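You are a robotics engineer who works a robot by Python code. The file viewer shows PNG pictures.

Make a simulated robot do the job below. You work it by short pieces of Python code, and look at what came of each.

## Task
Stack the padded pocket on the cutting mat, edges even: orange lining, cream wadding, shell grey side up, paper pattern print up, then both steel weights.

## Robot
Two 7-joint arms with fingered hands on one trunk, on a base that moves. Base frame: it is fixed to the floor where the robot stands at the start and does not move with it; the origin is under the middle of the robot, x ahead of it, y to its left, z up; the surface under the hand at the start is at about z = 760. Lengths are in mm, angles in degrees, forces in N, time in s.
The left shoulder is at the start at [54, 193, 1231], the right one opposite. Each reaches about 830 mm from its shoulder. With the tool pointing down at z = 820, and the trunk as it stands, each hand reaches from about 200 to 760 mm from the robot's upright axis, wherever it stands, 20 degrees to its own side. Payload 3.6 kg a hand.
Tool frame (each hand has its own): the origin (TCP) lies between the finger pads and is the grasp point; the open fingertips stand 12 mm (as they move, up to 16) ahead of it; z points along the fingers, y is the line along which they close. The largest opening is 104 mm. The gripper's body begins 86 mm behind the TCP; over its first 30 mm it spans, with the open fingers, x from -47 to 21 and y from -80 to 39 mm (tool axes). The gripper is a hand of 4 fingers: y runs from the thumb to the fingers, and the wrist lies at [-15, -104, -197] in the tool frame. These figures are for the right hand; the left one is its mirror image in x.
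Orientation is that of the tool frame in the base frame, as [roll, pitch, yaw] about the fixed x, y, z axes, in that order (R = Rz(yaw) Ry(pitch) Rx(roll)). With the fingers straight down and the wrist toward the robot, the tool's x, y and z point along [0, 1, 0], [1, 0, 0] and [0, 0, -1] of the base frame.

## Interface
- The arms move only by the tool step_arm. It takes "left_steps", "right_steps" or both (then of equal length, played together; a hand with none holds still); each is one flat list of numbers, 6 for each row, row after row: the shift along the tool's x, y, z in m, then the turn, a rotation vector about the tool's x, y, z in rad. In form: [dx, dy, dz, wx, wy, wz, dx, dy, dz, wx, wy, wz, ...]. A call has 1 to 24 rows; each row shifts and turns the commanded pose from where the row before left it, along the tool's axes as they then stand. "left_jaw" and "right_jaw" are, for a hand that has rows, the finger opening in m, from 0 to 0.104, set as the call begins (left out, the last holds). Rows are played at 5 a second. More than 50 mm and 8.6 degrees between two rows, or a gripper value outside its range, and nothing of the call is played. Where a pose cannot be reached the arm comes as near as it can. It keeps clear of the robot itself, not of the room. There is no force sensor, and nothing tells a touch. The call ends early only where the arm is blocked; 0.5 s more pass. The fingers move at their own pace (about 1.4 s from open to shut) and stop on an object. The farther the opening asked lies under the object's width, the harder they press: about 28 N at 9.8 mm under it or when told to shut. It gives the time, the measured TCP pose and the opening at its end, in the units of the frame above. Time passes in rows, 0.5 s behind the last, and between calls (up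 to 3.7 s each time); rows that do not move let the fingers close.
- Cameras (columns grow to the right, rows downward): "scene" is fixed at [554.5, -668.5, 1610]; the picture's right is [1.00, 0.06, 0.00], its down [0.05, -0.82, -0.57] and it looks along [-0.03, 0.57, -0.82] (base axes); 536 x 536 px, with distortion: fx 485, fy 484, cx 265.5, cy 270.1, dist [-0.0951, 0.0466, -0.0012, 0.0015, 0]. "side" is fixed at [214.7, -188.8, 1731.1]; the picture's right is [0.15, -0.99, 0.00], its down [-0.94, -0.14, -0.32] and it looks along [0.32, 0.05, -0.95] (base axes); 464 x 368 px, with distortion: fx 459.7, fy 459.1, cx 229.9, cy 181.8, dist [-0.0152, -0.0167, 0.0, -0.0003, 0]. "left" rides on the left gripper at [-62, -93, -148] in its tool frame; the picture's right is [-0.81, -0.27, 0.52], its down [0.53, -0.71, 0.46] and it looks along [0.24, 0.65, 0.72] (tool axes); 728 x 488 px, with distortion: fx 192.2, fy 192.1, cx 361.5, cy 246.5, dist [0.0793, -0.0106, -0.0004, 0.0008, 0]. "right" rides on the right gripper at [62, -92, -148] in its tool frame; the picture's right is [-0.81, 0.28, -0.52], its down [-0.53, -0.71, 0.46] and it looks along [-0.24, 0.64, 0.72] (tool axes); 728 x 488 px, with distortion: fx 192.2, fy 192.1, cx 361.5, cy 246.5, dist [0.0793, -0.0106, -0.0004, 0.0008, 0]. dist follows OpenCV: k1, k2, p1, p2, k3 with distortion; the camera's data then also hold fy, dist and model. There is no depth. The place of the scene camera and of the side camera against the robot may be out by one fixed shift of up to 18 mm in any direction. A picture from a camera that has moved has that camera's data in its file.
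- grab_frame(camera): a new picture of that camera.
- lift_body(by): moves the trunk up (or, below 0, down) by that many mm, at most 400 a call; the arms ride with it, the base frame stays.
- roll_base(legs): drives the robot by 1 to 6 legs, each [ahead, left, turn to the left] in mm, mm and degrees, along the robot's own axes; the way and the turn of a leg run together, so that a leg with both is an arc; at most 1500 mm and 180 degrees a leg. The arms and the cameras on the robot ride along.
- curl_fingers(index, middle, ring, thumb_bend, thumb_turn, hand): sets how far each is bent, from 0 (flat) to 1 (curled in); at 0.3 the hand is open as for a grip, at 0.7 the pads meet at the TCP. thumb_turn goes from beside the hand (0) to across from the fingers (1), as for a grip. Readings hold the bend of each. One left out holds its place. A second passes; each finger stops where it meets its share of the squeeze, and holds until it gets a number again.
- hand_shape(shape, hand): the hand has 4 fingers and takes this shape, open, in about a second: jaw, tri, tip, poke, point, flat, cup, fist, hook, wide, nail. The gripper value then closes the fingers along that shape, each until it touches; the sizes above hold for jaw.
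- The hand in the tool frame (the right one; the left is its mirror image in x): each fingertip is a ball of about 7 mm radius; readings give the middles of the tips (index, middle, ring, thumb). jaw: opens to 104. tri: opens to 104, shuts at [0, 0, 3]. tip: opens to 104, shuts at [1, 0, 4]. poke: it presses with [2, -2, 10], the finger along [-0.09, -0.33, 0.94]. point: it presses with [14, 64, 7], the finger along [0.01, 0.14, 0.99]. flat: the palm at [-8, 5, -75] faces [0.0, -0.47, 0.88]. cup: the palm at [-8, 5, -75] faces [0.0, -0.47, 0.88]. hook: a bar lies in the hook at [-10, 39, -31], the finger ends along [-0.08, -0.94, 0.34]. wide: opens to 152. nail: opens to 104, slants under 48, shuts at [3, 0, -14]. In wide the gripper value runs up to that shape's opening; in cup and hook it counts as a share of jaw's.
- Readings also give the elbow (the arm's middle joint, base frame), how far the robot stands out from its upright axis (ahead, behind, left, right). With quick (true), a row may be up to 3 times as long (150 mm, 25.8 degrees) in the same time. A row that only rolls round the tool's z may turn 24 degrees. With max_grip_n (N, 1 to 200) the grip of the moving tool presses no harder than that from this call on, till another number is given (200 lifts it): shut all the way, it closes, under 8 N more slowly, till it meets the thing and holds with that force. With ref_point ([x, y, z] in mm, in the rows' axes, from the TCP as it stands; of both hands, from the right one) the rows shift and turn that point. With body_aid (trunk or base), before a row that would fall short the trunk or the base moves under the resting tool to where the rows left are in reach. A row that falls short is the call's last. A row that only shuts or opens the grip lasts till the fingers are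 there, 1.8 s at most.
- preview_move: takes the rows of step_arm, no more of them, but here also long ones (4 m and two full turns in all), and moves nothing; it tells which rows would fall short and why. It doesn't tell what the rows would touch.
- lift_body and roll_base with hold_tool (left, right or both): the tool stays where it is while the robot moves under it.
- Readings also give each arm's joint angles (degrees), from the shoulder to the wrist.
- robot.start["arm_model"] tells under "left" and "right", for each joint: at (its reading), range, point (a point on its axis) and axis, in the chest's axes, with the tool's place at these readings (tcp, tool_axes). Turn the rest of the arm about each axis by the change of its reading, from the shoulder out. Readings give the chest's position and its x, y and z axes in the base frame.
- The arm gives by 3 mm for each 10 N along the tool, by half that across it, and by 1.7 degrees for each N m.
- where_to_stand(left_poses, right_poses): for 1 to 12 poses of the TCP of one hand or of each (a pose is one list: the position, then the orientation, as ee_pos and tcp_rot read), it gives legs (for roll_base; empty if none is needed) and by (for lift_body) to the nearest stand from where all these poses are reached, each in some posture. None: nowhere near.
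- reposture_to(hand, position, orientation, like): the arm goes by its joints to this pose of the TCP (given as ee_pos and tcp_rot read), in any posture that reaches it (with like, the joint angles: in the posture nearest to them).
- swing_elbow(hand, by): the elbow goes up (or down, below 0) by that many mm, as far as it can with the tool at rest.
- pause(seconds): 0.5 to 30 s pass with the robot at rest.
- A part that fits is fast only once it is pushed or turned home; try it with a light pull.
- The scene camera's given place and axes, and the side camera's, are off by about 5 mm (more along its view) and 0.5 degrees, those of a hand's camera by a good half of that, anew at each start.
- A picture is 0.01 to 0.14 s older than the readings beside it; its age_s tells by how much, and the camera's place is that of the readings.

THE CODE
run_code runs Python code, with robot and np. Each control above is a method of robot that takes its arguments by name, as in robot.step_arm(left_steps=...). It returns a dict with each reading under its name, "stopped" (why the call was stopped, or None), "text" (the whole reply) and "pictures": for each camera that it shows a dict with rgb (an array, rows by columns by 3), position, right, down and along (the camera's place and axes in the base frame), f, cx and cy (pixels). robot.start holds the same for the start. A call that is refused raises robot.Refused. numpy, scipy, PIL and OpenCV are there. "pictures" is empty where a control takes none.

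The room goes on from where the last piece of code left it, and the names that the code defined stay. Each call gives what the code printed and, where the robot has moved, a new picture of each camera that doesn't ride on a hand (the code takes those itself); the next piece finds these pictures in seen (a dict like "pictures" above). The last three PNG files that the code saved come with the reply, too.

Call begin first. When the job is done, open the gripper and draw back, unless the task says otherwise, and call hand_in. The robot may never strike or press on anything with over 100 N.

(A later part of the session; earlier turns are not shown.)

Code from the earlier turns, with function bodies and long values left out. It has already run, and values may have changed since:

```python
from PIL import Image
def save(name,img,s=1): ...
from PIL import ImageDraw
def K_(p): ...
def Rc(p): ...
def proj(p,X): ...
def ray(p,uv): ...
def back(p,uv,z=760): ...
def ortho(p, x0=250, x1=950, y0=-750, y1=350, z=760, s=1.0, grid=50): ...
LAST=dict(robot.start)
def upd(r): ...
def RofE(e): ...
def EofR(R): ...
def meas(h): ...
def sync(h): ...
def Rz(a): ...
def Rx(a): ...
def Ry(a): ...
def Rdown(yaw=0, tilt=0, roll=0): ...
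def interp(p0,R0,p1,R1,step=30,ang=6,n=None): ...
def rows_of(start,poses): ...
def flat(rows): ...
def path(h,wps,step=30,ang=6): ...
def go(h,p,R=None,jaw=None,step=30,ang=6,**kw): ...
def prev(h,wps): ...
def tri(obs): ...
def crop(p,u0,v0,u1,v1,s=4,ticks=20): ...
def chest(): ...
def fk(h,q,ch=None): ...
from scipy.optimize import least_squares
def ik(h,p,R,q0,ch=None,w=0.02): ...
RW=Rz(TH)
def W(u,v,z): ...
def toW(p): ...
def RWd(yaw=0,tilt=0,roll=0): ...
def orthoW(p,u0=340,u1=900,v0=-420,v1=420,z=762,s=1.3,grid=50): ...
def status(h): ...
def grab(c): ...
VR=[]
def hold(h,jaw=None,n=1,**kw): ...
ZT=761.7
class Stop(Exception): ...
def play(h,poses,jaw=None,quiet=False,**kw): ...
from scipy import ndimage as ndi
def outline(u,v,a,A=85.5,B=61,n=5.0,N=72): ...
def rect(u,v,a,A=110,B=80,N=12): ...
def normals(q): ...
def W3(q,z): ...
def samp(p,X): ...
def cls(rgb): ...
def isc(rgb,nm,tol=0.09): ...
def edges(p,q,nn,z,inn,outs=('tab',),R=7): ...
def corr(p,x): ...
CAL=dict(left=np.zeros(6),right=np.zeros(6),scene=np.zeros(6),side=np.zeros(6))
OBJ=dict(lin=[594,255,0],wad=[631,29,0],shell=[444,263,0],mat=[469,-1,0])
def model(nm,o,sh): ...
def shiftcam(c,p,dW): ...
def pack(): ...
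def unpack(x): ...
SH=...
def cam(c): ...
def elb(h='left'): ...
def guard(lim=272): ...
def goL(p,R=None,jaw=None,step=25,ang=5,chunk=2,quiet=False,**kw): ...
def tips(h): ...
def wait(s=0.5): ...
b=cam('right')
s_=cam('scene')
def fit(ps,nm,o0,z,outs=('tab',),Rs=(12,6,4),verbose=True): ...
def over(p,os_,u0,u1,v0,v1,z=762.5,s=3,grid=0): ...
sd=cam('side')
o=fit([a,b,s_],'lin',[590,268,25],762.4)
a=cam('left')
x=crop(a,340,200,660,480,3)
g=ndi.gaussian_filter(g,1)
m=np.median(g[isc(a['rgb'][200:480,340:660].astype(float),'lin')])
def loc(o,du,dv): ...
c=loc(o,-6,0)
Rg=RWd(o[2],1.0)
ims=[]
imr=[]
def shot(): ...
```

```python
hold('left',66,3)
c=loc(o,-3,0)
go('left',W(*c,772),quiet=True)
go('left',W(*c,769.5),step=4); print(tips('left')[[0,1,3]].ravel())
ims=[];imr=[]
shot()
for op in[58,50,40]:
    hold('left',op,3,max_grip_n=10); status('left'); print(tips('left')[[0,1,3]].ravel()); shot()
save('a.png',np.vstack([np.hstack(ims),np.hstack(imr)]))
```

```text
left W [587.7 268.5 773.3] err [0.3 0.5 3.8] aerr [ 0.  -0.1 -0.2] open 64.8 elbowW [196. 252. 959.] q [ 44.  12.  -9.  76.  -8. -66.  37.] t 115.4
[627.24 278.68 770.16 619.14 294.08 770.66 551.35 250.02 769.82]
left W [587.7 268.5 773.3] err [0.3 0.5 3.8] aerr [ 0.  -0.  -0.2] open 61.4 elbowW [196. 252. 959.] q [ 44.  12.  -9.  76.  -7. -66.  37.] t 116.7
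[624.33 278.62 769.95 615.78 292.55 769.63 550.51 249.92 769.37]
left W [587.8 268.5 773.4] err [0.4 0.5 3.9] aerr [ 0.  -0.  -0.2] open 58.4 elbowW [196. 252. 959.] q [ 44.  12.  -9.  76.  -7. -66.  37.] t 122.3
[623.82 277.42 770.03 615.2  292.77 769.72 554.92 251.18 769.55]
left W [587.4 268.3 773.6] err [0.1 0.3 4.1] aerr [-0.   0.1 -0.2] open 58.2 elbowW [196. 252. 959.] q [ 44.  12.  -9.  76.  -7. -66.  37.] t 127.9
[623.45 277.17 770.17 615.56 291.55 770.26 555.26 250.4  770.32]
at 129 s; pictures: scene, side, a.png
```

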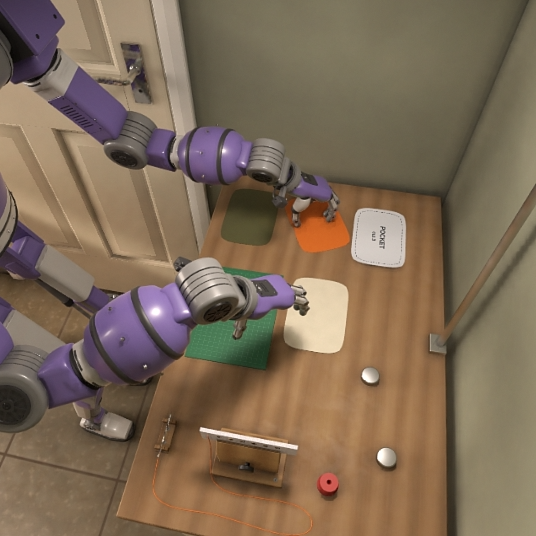

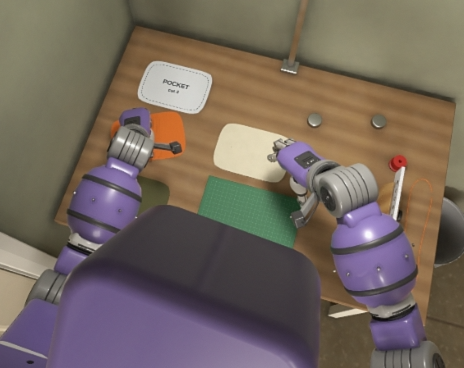

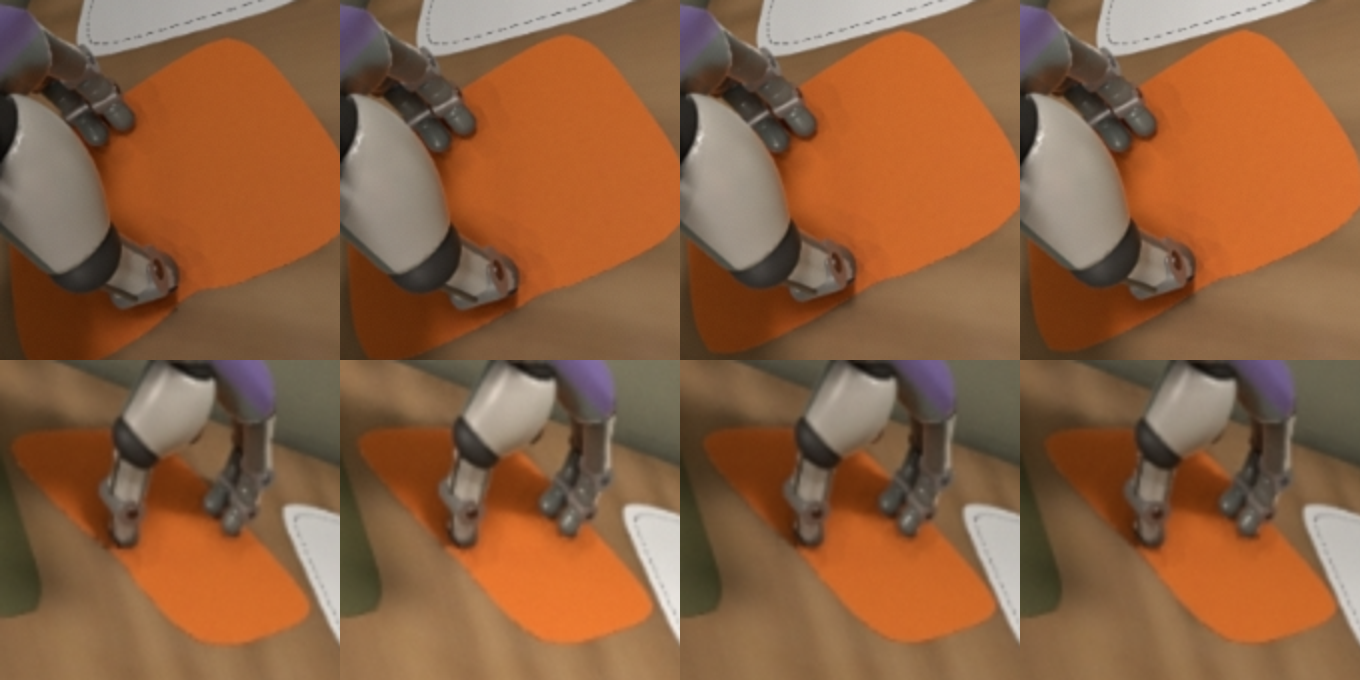

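```python
ims=[];imr=[]
shot()
for op in[50,42]:
    hold('left',op,3,max_grip_n=25); status('left'); print(tips('left')[[0,1,3]].ravel(),LAST['left_bend']); shot()
save('a.png',np.vstack([np.hstack(ims),np.hstack(imr)]),1.3)
print(LAST['text'])
```

```text
left W [587.4 268.3 773. ] err [0.1 0.3 3.5] aerr [-0.   0.1 -0.2] open 56.6 elbowW [196. 252. 959.] q [ 44.  12.  -9.  76.  -7. -66.  37.] t 134.4
[623.45 277.17 769.57 615.56 291.55 769.66 554.43 251.32 770.12] [0.48, 0.48, 0.95, 0.5, 1.0]
left W [587.6 268.3 773.6] err [0.3 0.3 4.1] aerr [ 0.  -0.  -0.2] open 58.6 elbowW [196. 252. 959.] q [ 44.  12.  -9.  76.  -7. -66.  37.] t 140.0
[623.65 277.19 770.23 615.76 291.57 770.32 554.47 250.81 770.65] [0.48, 0.47, 0.95, 0.47, 1.0]
t: 140.0
left_ee_pos: [615.9, 74.7, 773.6]
left_tcp_rot: [179.0, 0.0, 110.7]
left_opening: 58.6
left_shape: tri
left_bend: [0.48, 0.47, 0.95, 0.47, 1.0]
left_fingertips: [[-8.9, 36.0, 4.0], [7.5, 35.7, 3.9], [24.9, -7.2, -55.5], [-0.1, -37.5, 2.3]]
left_joint angles: [44.3, 11.9, -9.1, 76.4, -7.4, -65.7, 37.0]
left_elbow: [225.0, 106.7, 959.1]
right_ee_pos: [527.6, -247.6, 878.5]
right_tcp_rot: [-179.9, 0.2, 127.5]
right_opening: 103.7
right_shape: jaw
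right_bend: [0.3, 0.3, 0.3, 0.3, 0.97]
right_fingertips: [[5.6, 57.9, 2.8], [-11.0, 59.3, 3.1], [-28.0, 59.1, 0.9], [0.4, -59.3, 2.1]]
right_joint angles: [57.3, 24.0, -37.3, 94.0, 44.5, -71.4, -6.9]
right_elbow: [203.6, -450.9, 1009.5]
left joints allow a turn about the tool's z of: [90.0, -70.0]
trunk travel left (down, up): [-460.0, 76.0]
robot x, y, heading: [2.6, -120.0, -7.0]
stands out: [648.0, 260.0, 324.0, 379.0]
chest position: [34.3, -123.0, 1238.9]
chest axes: [[0.9212, -0.1125, -0.3724], [0.1212, 0.9926, 0.0001], [0.3697, -0.0452, 0.9281]]
at 141 s; pictures: scene, side, a.png
```

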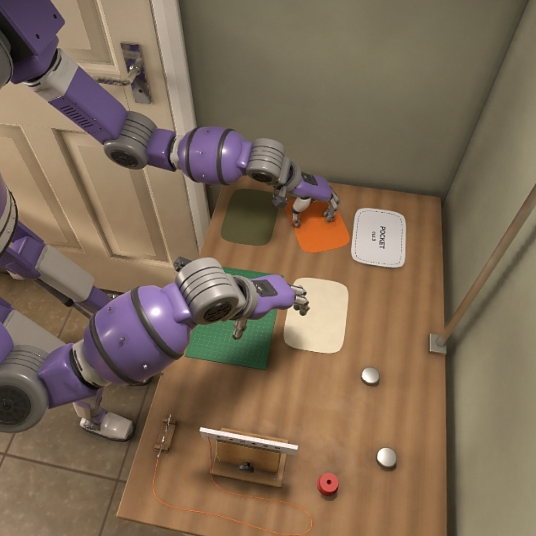

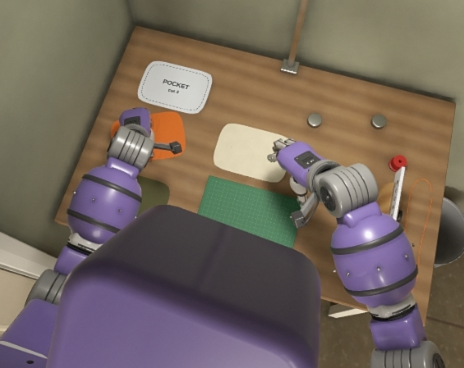

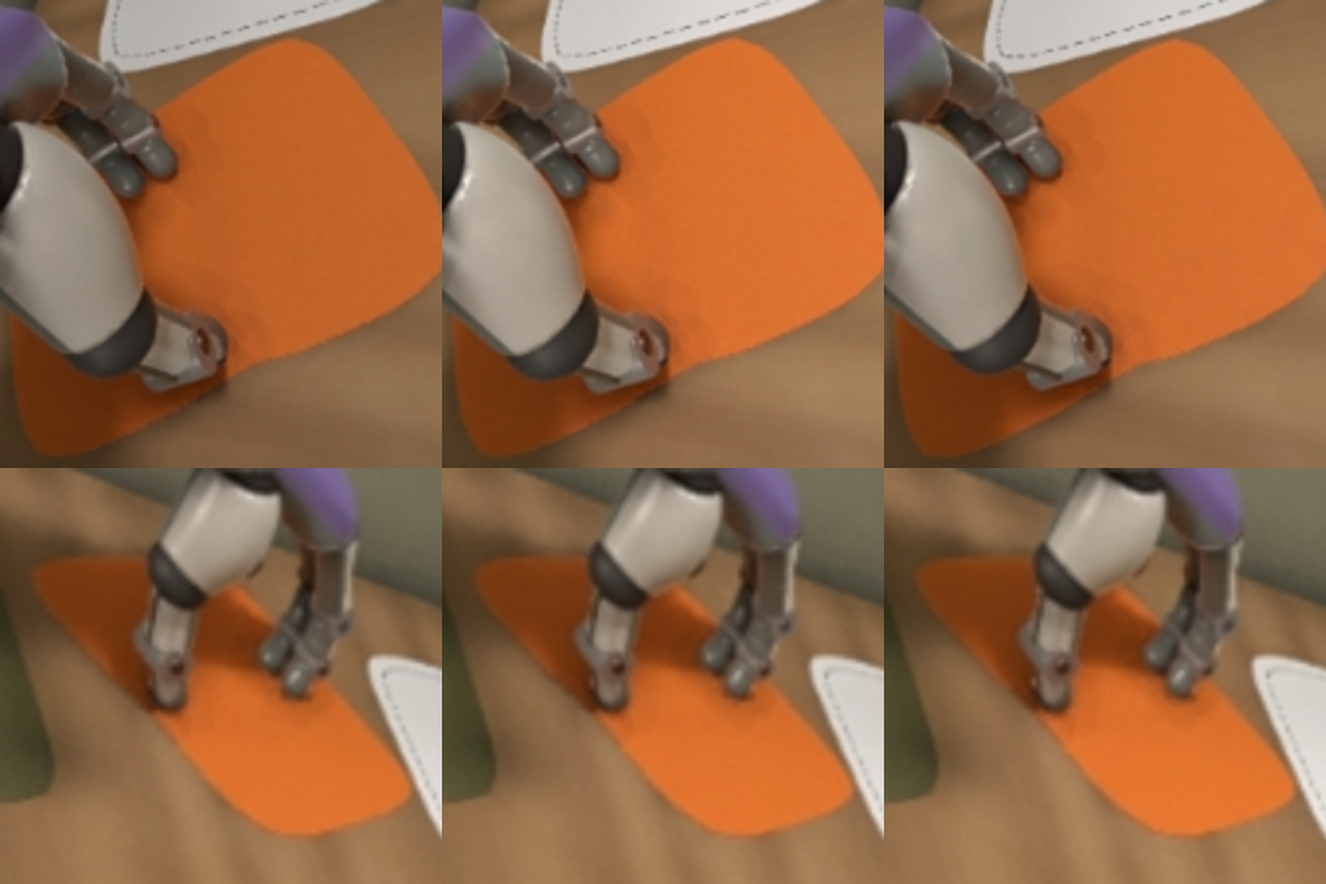

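```python
ims=[];imr=[]
for z in[770,770.5,771,771.5]:
    go('left',W(*c,z)); print(tips('left')[[0,1,3]].ravel()); shot()
    if LAST['left_opening']<50: break
save('a.png',np.vstack([np.hstack(ims),np.hstack(imr)]))
```

```text
left W [587.5 268.3 773. ] err [0.2 0.3 3. ] aerr [ 0.  -0.  -0.2] open 57.1 elbowW [196. 252. 959.] q [ 44.  12.  -9.  76.  -8. -66.  37.] t 142.2
[623.55 277.18 769.63 615.66 291.56 769.72 554.98 251.12 770.26]
left W [587.4 268.3 773.5] err [0.1 0.3 3. ] aerr [ 0.  -0.  -0.2] open 58.4 elbowW [196. 252. 959.] q [ 44.  12.  -9.  76.  -7. -66.  37.] t 142.5
[623.45 277.17 770.13 615.56 291.55 770.22 554.64 250.98 769.25]
left W [587.4 268.3 773.5] err [0.1 0.3 2.5] aerr [ 0.  -0.  -0.2] open 58.3 elbowW [196. 252. 959.] q [ 44.  12.  -9.  76.  -7. -66.  37.] t 143.7
[623.45 277.17 770.13 615.56 291.55 770.22 554.64 250.98 769.25]
left W [587.4 268.3 773.8] err [0.1 0.3 2.3] aerr [ 0.  -0.  -0.2] open 58.3 elbowW [196. 252. 959.] q [ 44.  12.  -9.  76.  -7. -66.  37.] t 145.0
[623.45 277.17 770.43 615.56 291.55 770.52 554.64 250.98 769.55]
at 146 s; pictures: scene, side, a.png
```

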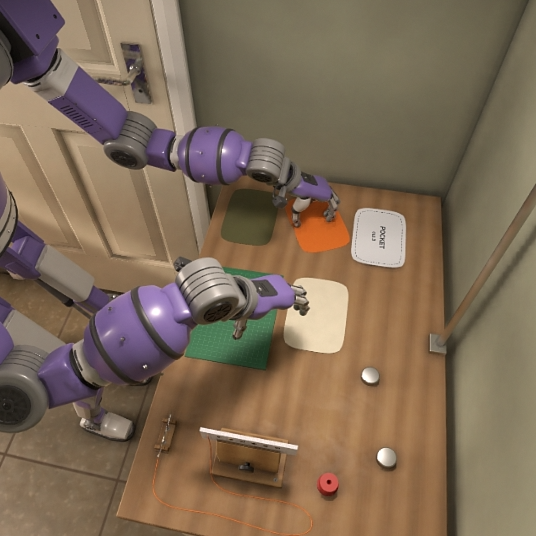

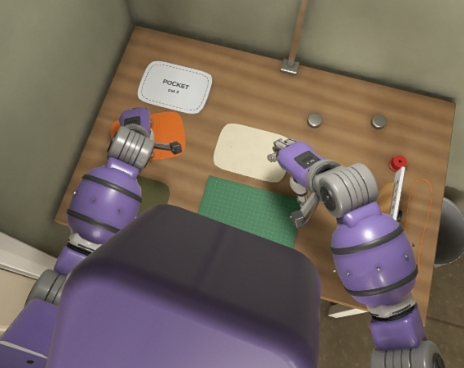

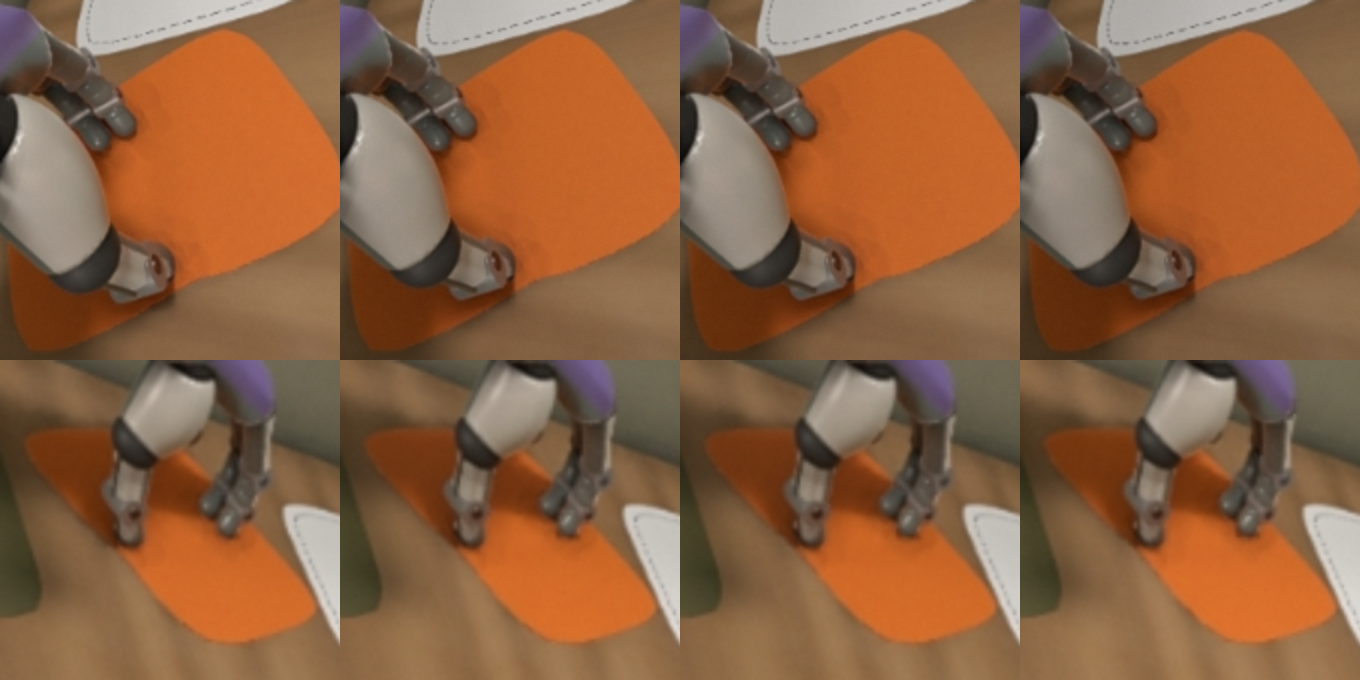

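```python
ims=[];imr=[]
for z in[772,773,775,780]:
    go('left',W(*c,z)); print(tips('left')[[0,1,3]].ravel()); shot()
save('a.png',np.vstack([np.hstack(ims),np.hstack(imr)]))
```

```text
left W [588.5 268.6 773.2] err [1.1 0.6 1.2] aerr [ 0.  -0.  -0.2] open 58.8 elbowW [196. 252. 959.] q [ 44.  12.  -9.  77.  -7. -66.  37.] t 148.2
[624.52 277.5  769.83 616.63 291.88 769.92 555.71 251.31 768.95]
left W [587.4 269.1 774.5] err [0.1 1.1 1.5] aerr [-0.1 -0.  -0.2] open 57.1 elbowW [196. 252. 959.] q [ 44.  12.  -9.  77.  -7. -66.  37.] t 149.8
[623.46 277.97 771.14 615.56 292.35 771.21 554.65 251.78 770.25]
left W [586.5 268.5 774.1] err [-0.9  0.5 -0.9] aerr [-0.1 -0.  -0.2] open 58.9 elbowW [196. 252. 959.] q [ 44.  12.  -9.  77.  -7. -66.  37.] t 151.2
[622.52 277.35 770.74 614.63 291.73 770.81 553.72 251.16 769.85]
left W [586.3 267.1 781. ] err [-1.  -0.9  1. ] aerr [-0.  -0.1 -0.2] open 58.9 elbowW [196. 255. 960.] q [ 44.  12.  -9.  78.  -7. -67.  37.] t 152.6
[622.39 276.03 777.71 614.5  290.41 777.77 553.58 249.84 776.69]
at 154 s; pictures: scene, side, a.png
```

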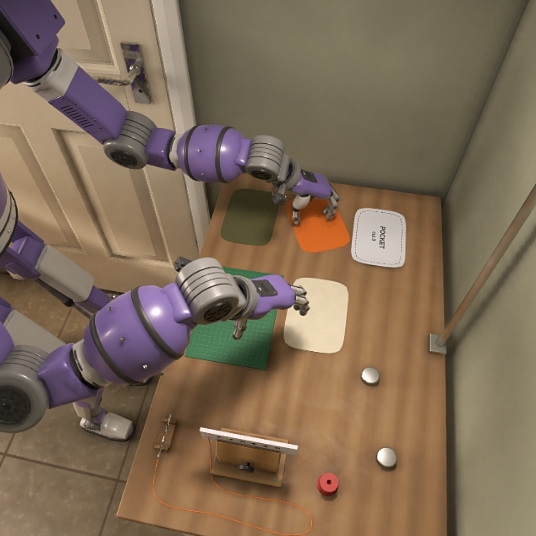

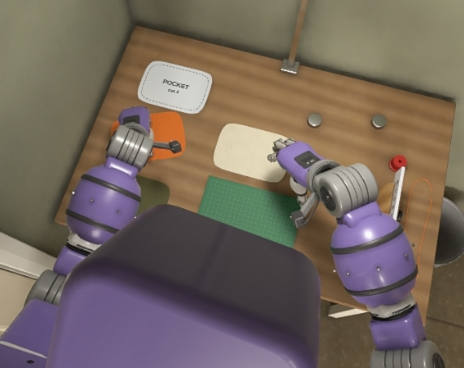

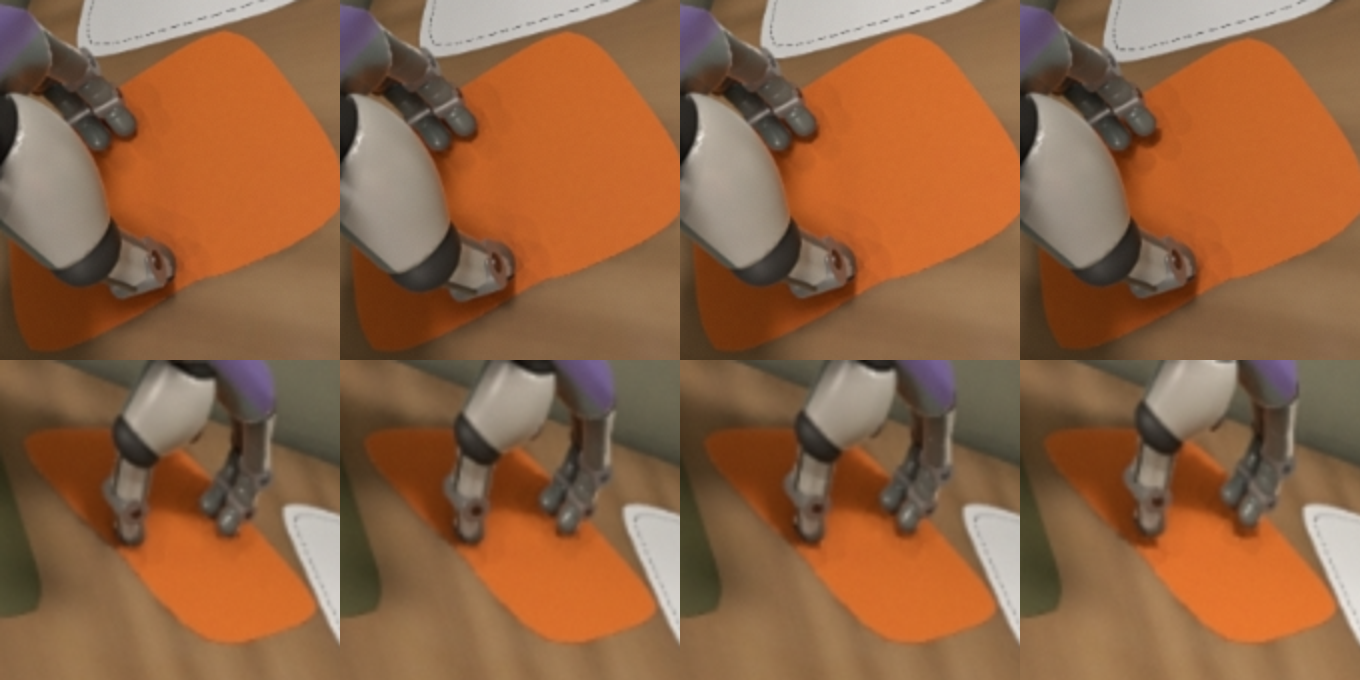

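```python
hold('left',70,3,max_grip_n=200)
o=fit([cam('left'),cam('right'),cam('scene')],'lin',[595,270,25],762.4)
c=loc(o,0,0)
go('left',W(*c,780),RWd(o[2],1.0),quiet=True)
go('left',W(*c,773),step=4)
go('left',W(*c,770),step=4); print(tips('left')[[0,1,3]].ravel())
ims=[];imr=[]
shot()
hold('left',20,5); status('left'); print(tips('left')[[0,1,3]].ravel()); shot()
save('a.png',np.vstack([np.hstack(ims),np.hstack(imr)]),1.6)
```

```text
lin [597.2 274.   26.2] n 92 rms 0.76 max 2.0
left W [598.  273.1 774.3] err [ 0.8 -0.9  1.3] aerr [-0.  -0.1  0.1] open 71.2 elbowW [203. 256. 966.] q [ 46.  13.  -9.  74.  -6. -64.  35.] t 158.0
left W [597.  272.9 772.9] err [-0.2 -1.1  2.9] aerr [-0.  -0.1  0.1] open 71.2 elbowW [204. 258. 964.] q [ 46.  12.  -9.  74.  -6. -64.  35.] t 158.4
[638.62 283.41 769.22 631.12 298.78 769.79 558.45 253.72 769.57]
left W [597.1 273.  772.7] err [-0.1 -1.   2.7] aerr [-0.  -0.1  0.1] open 22.2 elbowW [201. 255. 964.] q [ 46.  12.  -9.  74.  -6. -64.  35.] t 160.8
[617.36 273.2  769.27 608.84 288.4  769.32 581.   265.49 769.46]
at 161 s; pictures: scene, side, a.png
```

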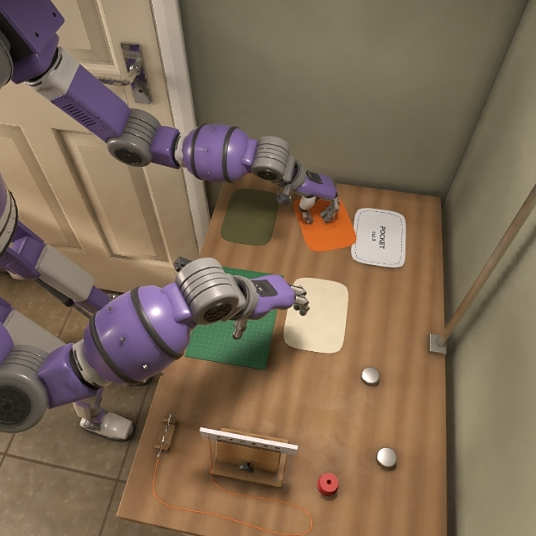

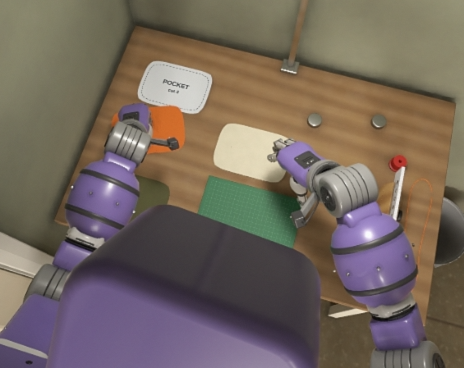

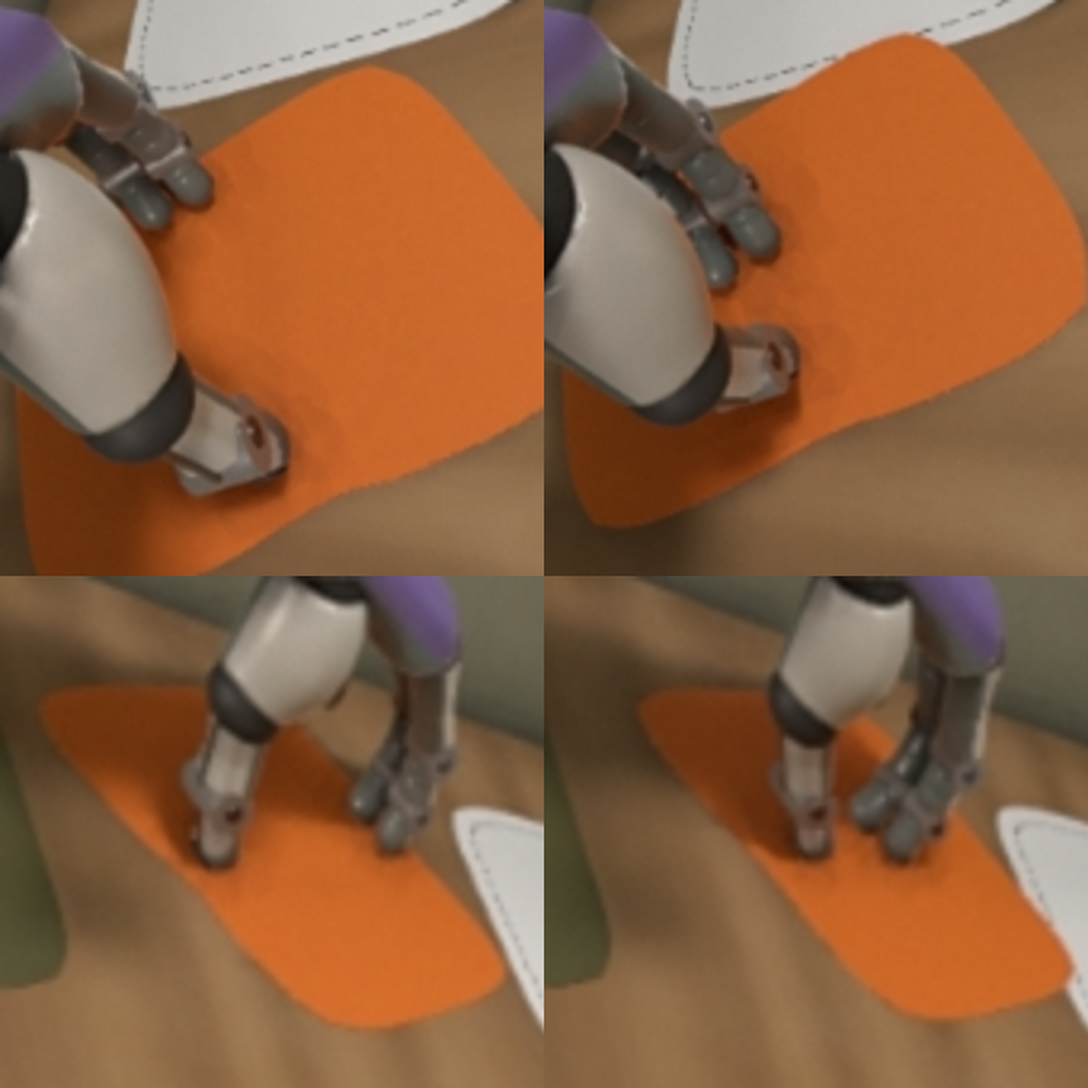

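```python
go('left',W(*c,785),step=6,quiet=True); hold('left',70,4)
o=fit([cam('left'),cam('right'),cam('scene')],'lin',[612,280,26],762.4)
c=loc(o,0,0)
go('left',W(*c,780),RWd(o[2],0.5),quiet=True)
go('left',W(*c,769.5),step=4); print(tips('left')[[0,1,3]].ravel())
ims=[];imr=[]
shot()
go('left',W(592,255,769.5),RWd(0,0.5),step=5,ang=3); shot()
go('left',W(592,255,800),step=10)
o=fit([cam('left'),cam('right'),cam('scene')],'lin',[592,255,0],762.4); shot()
save('a.png',np.vstack([np.hstack(ims),np.hstack(imr)]),1.2)
```

```text
lin [611.4 277.5  23.8] n 79 rms 0.76 max 1.7
left W [610.8 277.1 772.2] err [-0.6 -0.4  2.7] aerr [0.3 0.1 0.1] open 70.5 elbowW [222. 261. 974.] q [ 49.  13.  -9.  68.  -3. -61.  32.] t 164.9
[652.58 285.8  768.12 645.87 302.4  768.92 571.95 258.93 768.12]
left W [592.5 255.5 773.5] err [0.5 0.5 4. ] aerr [ 0.3 -0.3 -0.1] open 69.9 elbowW [196. 291. 974.] q [ 46.  20. -13.  75.  18. -57.   8.] t 166.9
left W [591.1 254.6 800.8] err [-0.9 -0.4  0.8] aerr [ 0.1  0.2 -0.1] open 69.3 elbowW [197. 296. 975.] q [ 46.  21. -13.  80.  19. -63.   9.] t 168.1
lin [592.3 255.1   0.1] n 138 rms 0.78 max 2.6
at 168 s; pictures: scene, side, a.png
```

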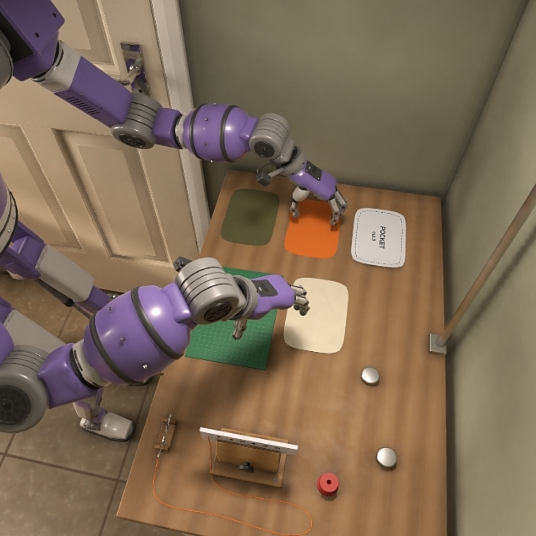

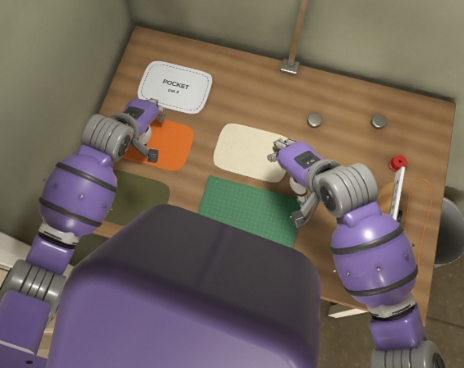

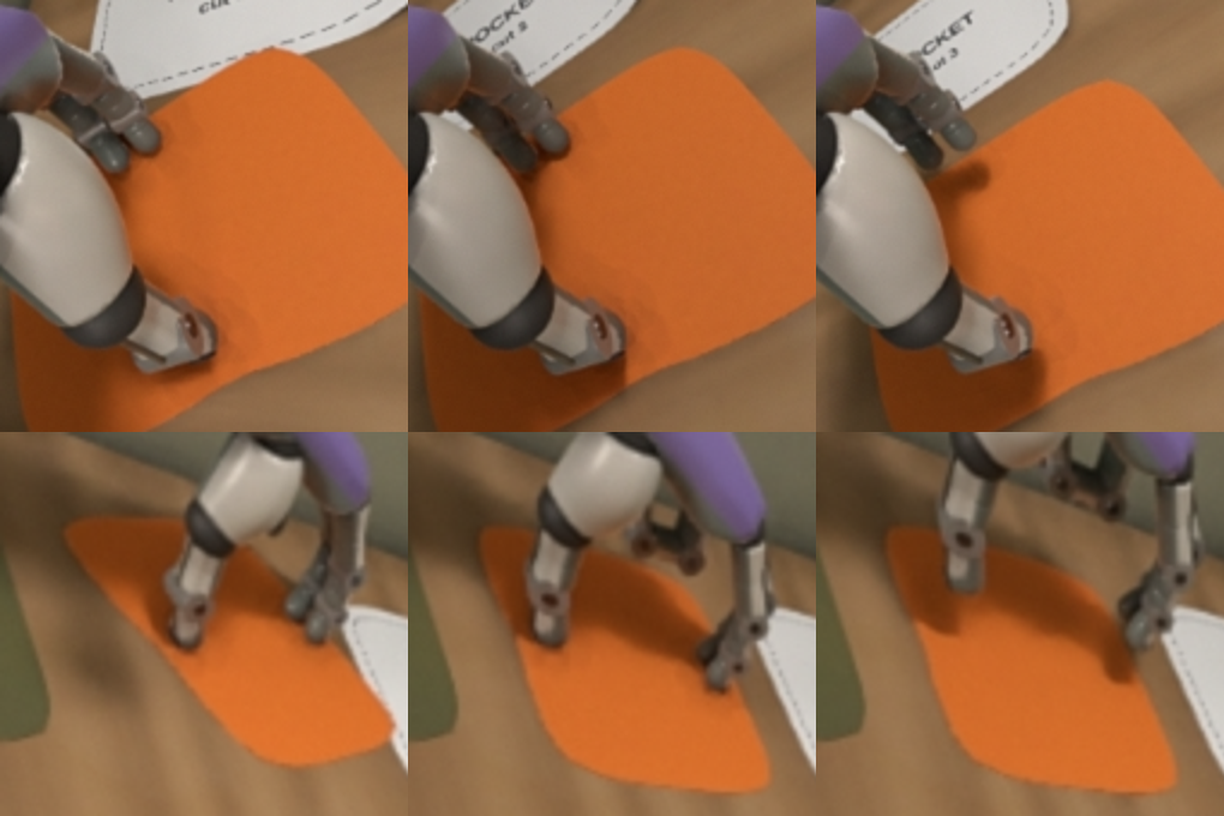

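```python
OBJ['lin']=o
goL(W(462,264,810),RWd(15,0.5),jaw=42); wait()
a=cam('left')
# table front edge
for p in (a,corr(VR[2],CAL['right']),cam('scene')):
    out=[]
    for v in (-80,0,80,150,220):
        us=np.arange(340,372,.25); col,_=samp(p,W3(np.c_[us,np.full(len(us),v)],ZT)); g=ndi.gaussian_filter1d(col[:,0],2)
        if not np.isnan(g).any(): out.append((v,us[np.argmax(np.gradient(g))]))
    print(out)
sh=fit([a,cam('scene')],'shell',OBJ['shell'],762.4)
goL(W(460,264.4,780),step=15)
go('left',W(460,264.4,770),step=4); print(tips('left')[[0,1,3]].ravel())
goL(W(460,215,770),step=8,chunk=4)
goL(W(405,215,770),step=8,chunk=4)
go('left',W(405,215,810),step=10); wait()
a=cam('left'); b=cam('right')
save('a.png',a['rgb'],1.5); save('b.png',b['rgb'],1.5)
```

```text
left W [463.3 264.  810.6] err [1.3 0.  0.6] aerr [ 0.3 -0.2 -0.1] open 41.5 elbowW [ 77. 266. 929.] q [ 21.  13.   1. 113.   2. -75.  19.] t 172.0
[(220, np.float64(353.0))]
[(-80, np.float64(352.5)), (0, np.float64(352.75))]
[(-80, np.float64(341.75)), (0, np.float64(367.25)), (80, np.float64(355.25)), (150, np.float64(344.5)), (220, np.float64(354.0))]
shell [442.5 264.7   0.1] n 64 rms 0.32 max 0.7
left W [461.1 263.8 780.1] err [ 1.1 -0.6  0.1] aerr [ 0.1 -0.2 -0.2] open 41.5 elbowW [ 68. 265. 928.] q [ 19.  13.   0. 108.   1. -70.  19.] t 173.8
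left W [460.6 264.8 772.9] err [0.6 0.4 2.9] aerr [ 0.1 -0.2 -0.2] open 41.7 elbowW [ 68. 262. 926.] q [ 19.  13.   0. 107.   1. -68.  19.] t 174.6
[490.03 262.67 769.12 484.84 280.74 769.75 432.36 257.35 770.54]
left W [460.  216.5 771.5] err [0.  1.5 1.5] aerr [ 0.2 -0.  -0.2] open 43.0 elbowW [ 73. 258. 926.] q [ 20.  13.  -8. 108.  -5. -70.  28.] t 177.0
left W [405.7 215.2 772.1] err [0.7 0.2 2.1] aerr [ 0.  -0.1 -0.2] open 42.7 elbowW [ 18. 263. 929.] q [ 10.  13.  -8. 118.  -6. -70.  29.] t 179.1
left W [404.1 215.2 810.9] err [-0.9  0.2  0.9] aerr [-0.1 -0.  -0.1] open 42.4 elbowW [ 27. 262. 929.] q [ 11.  14.  -7. 124.  -4. -78.  27.] t 180.3
at 181 s; pictures: scene, side, a.png, b.png
```

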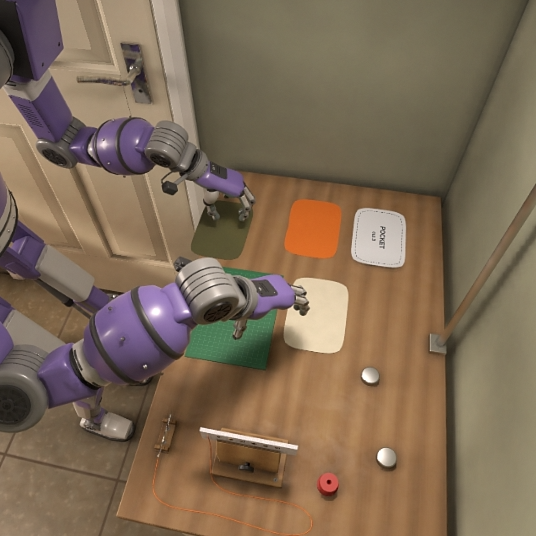

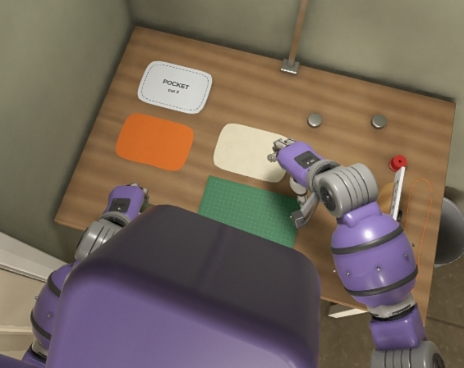

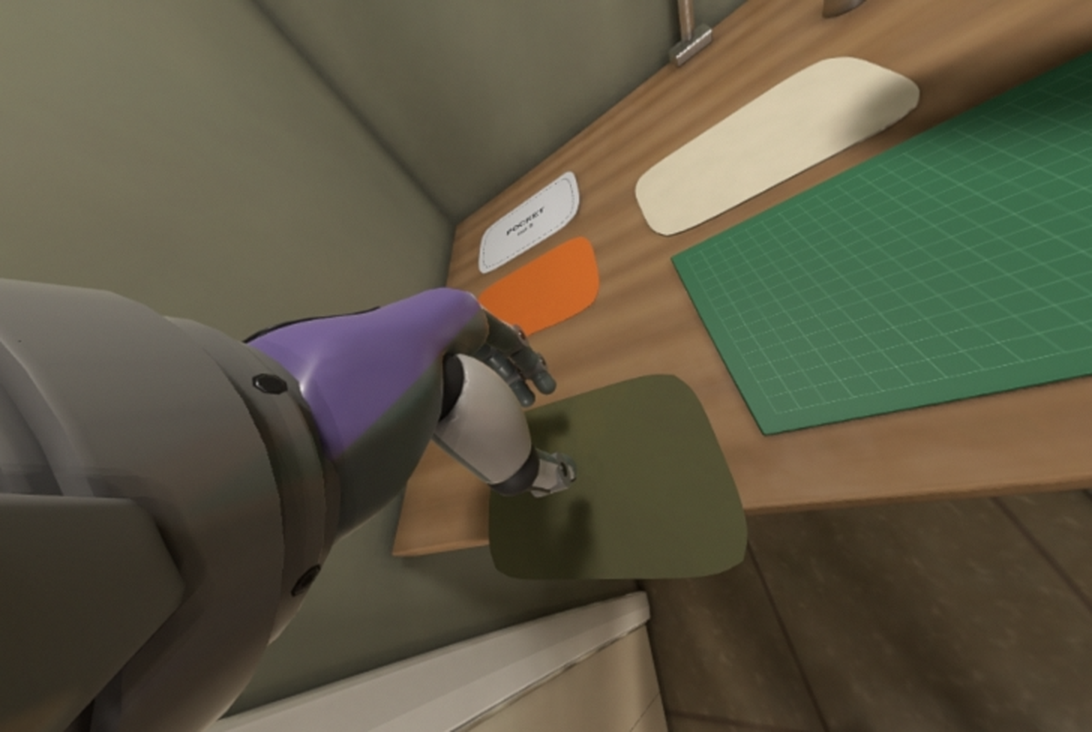

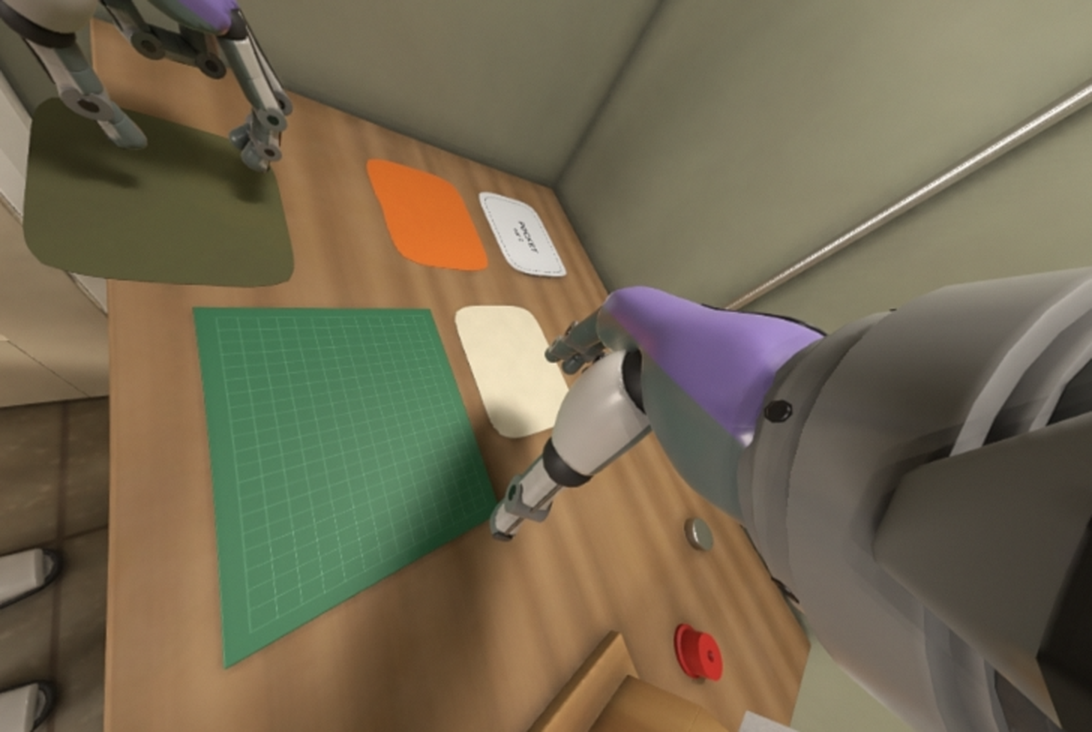

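```python
s_=cam('scene')
save('a.png',np.hstack([over(x,[[387,215,0]],300,470,110,320,s=2.2) for x in(a,b,s_)]))
cp,cR=chest()
for back_ in(0,100,150):
  for t in(45,60,75,90):
    ch=(cp-RW@np.array([back_,0,0]),cR)
    q,e,ae,el=ik('left',W(338,215,760),RWd(0,t),[10,10,0,100,0,0,0],ch)
    pts=fk('left',q,ch)[2]
    print(back_,t,q,e,ae,'elbow',toW(el).round(),'wrist',toW(pts[5]).round())
```

```text
0 45 [-17.9   5.5   2.2 104.2   3.3  17.4   2.7] 0.0 0.0 elbow [-123.  223.  975.] wrist [125. 230. 826.]
0 60 [-13.1   4.9   1.4  88.7   3.2  43.    2.3] 0.0 0.0 elbow [-100.  219.  961.] wrist [115. 230. 768.]
0 75 [-3.9  4.4  0.7 68.8  2.9 68.8  2.5] 0.0 0.0 elbow [-56. 217. 940.] wrist [120. 230. 710.]
0 90 [11.6  3.7  0.5 39.2  2.4 97.9  3.2] 0.0 0.0 elbow [ 26. 213. 921.] wrist [141. 230. 656.]
100 45 [-1.5  5.9  1.1 96.5  3.1  8.7  2.9] 0.0 0.0 elbow [-143.  225.  936.] wrist [124. 230. 825.]
100 60 [ 2.   5.1  0.6 81.4  3.  35.3  2.4] 0.0 0.0 elbow [-125.  220.  930.] wrist [115. 230. 768.]
100 75 [11.   4.4  0.1 59.6  2.5 63.2  2.6] 0.0 0.0 elbow [-77. 216. 922.] wrist [121. 230. 710.]
100 90 [ 34.2   3.6   0.2  11.7   1.3 102.2   3.6] 2.3 0.7 elbow [ 48. 211. 935.] wrist [139. 230. 660.]
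150 45 [ 7.2  6.1  0.3 90.3  3.1  6.3  3. ] 0.0 0.0 elbow [-148.  226.  925.] wrist [125. 230. 826.]
150 60 [10.4  5.2  0.1 74.9  2.8 33.4  2.6] 0.0 0.0 elbow [-130.  221.  922.] wrist [115. 231. 768.]
150 75 [20.   4.3 -0.3 50.8  2.2 63.   2.8] 0.0 0.0 elbow [-78. 215. 921.] wrist [121. 230. 710.]
150 90 [38.7  3.5 -0.6 11.2  1.8 95.6  3.1] 10.0 3.2 elbow [ 21. 211. 943.] wrist [131. 228. 676.]
at 181 s; pictures: a.png
```

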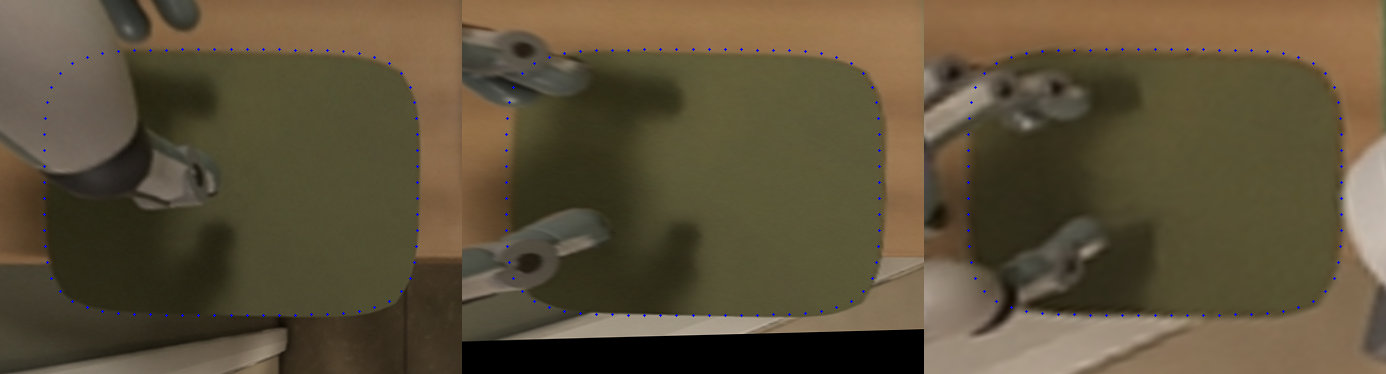

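```python
goL(W(330,215,830),RWd(0,25),jaw=30)
goL(W(295,215,800),RWd(0,62))
goL(W(295,215,763))
goL(W(315,215,763),step=10); wait()
print(tips('left')[[0,1,3]])
a=cam('left'); b=cam('right')
save('a.png',a['rgb'],1.5); save('b.png',b['rgb'],1.2)
```

```text
left W [329.6 215.4 831.9] err [-0.4  0.4  1.9] aerr [-0.  -0.2  0. ] open 31.4 elbowW [-133.  272.  991.] q [-22.  14.   1. 134.  -6. -29.  19.] t 184.1
left W [294.7 215.2 801.1] err [-0.3  0.2  1.1] aerr [ 0.   0.2 -0.1] open 31.4 elbowW [-144.  196.  993.] q [-23.  -0.   7. 100.  -7.  44.  10.] t 187.7
left W [293.6 216.1 765. ] err [-1.4  1.1  2. ] aerr [ 0.1 -0.  -0. ] open 31.4 elbowW [-127.  215.  978.] q [-18.   4.   3.  89.   1.  50.   4.] t 188.5
left W [315.  216.7 766. ] err [0.  1.7 3. ] aerr [ 0.   0.1 -0.1] open 31.4 elbowW [-113.  227.  971.] q [-16.   6.   0.  89.   5.  48.   1.] t 189.4
[[328.64 208.63 783.46]
 [329.39 225.63 785.23]
 [306.21 216.77 743.98]]
at 190 s; pictures: scene, side, a.png, b.png
```

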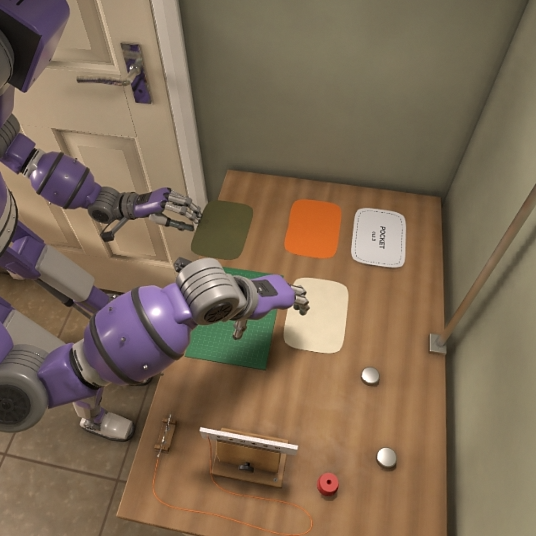

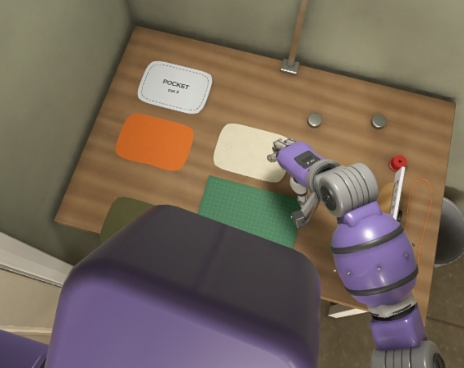

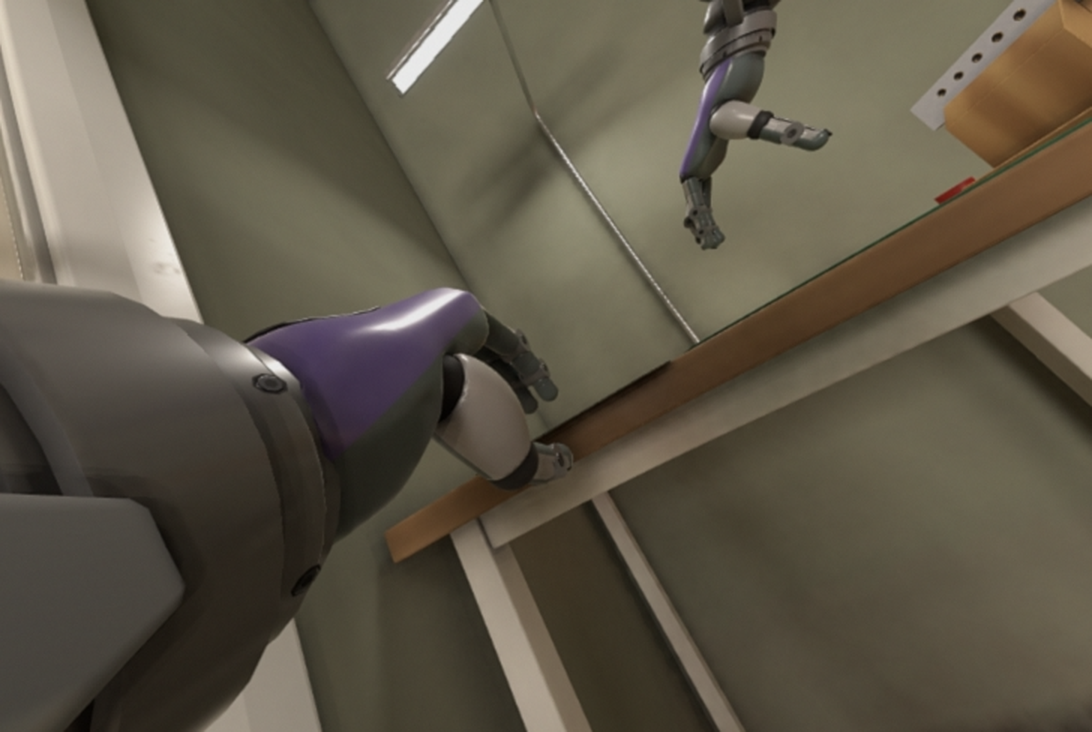

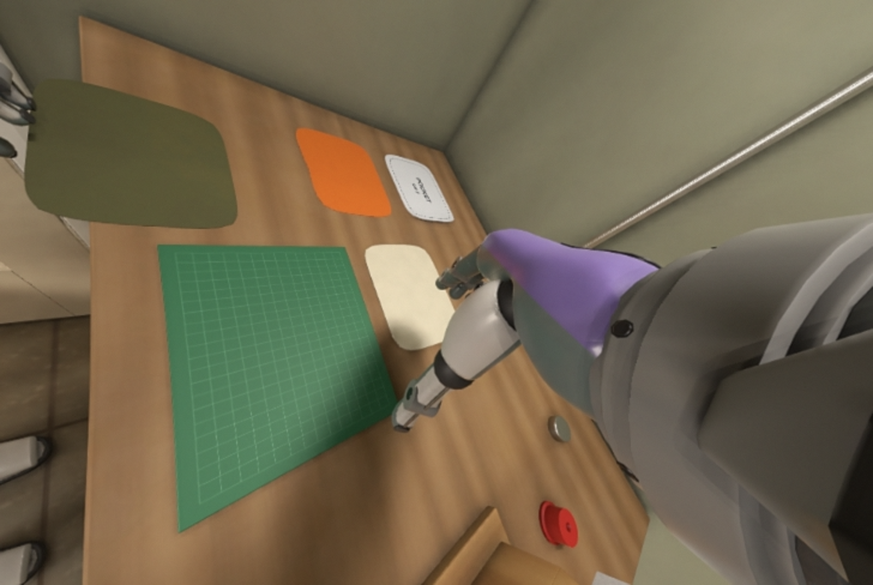

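```python
go('right',W(470,-50,870),RWd(62))
go('left',W(336.5,215,762),step=7); print(tips('left')[[0,1,3]])
ims=[];imr=[]
def shot():
    ims.append(crop(cam('left'),320,200,480,340,3,0)); imr.append(cam('right')['rgb'])
shot()
hold('left',8,3,max_grip_n=5); status('left'); print(tips('left')[[0,1,3]]); shot()
hold('left',0,3); status('left'); print(tips('left')[[0,1,3]],LAST['left_fingertips']); shot()
save('a.png',np.hstack(ims)); save('b.png',np.hstack([crop(x,20,0,260,240,2,0) for x in imr]))
```

```text
right W [469.1 -52.9 869.7] err [-0.9 -2.9 -0.3] aerr [ 0.1 -0.2 -0.2] open 103.7 elbowW [ 216. -330. 1004.] q [ 52.  30. -39. 104.  54. -72. -19.] t 190.9
left W [337.3 216.7 761.7] err [ 0.8  1.7 -0.3] aerr [ 0.   0.1 -0.1] open 31.4 elbowW [-98. 232. 963.] q [-13.   7.  -1.  88.   8.  46.  -1.] t 192.2
[[351.31 208.6  779.26]
 [352.06 225.6  781.03]
 [328.89 216.74 739.78]]
left W [337.2 216.8 761.7] err [ 0.7  1.8 -0.3] aerr [ 0.   0.2 -0.1] open 8.2 elbowW [-98. 232. 963.] q [-13.   7.  -1.  88.   8.  46.  -1.] t 194.2
[[345.94 209.89 769.15]
 [344.33 225.9  769.91]
 [335.1  216.71 751.02]]
left W [336.9 216.7 761.8] err [ 0.4  1.7 -0.2] aerr [ 0.1  0.2 -0.1] open 0.0 elbowW [-100.  232.  961.] q [-13.   7.  -1.  88.   8.  46.  -1.] t 195.5
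[[342.92 206.46 763.09]
 [344.22 224.96 763.8 ]
 [337.44 216.69 752.43]] [[-10.2, 4.0, 4.7], [8.3, 5.2, 5.5], [25.1, -7.4, -57.9], [0.0, -8.0, 4.9]]
at 196 s; pictures: scene, side, a.png, b.png
```

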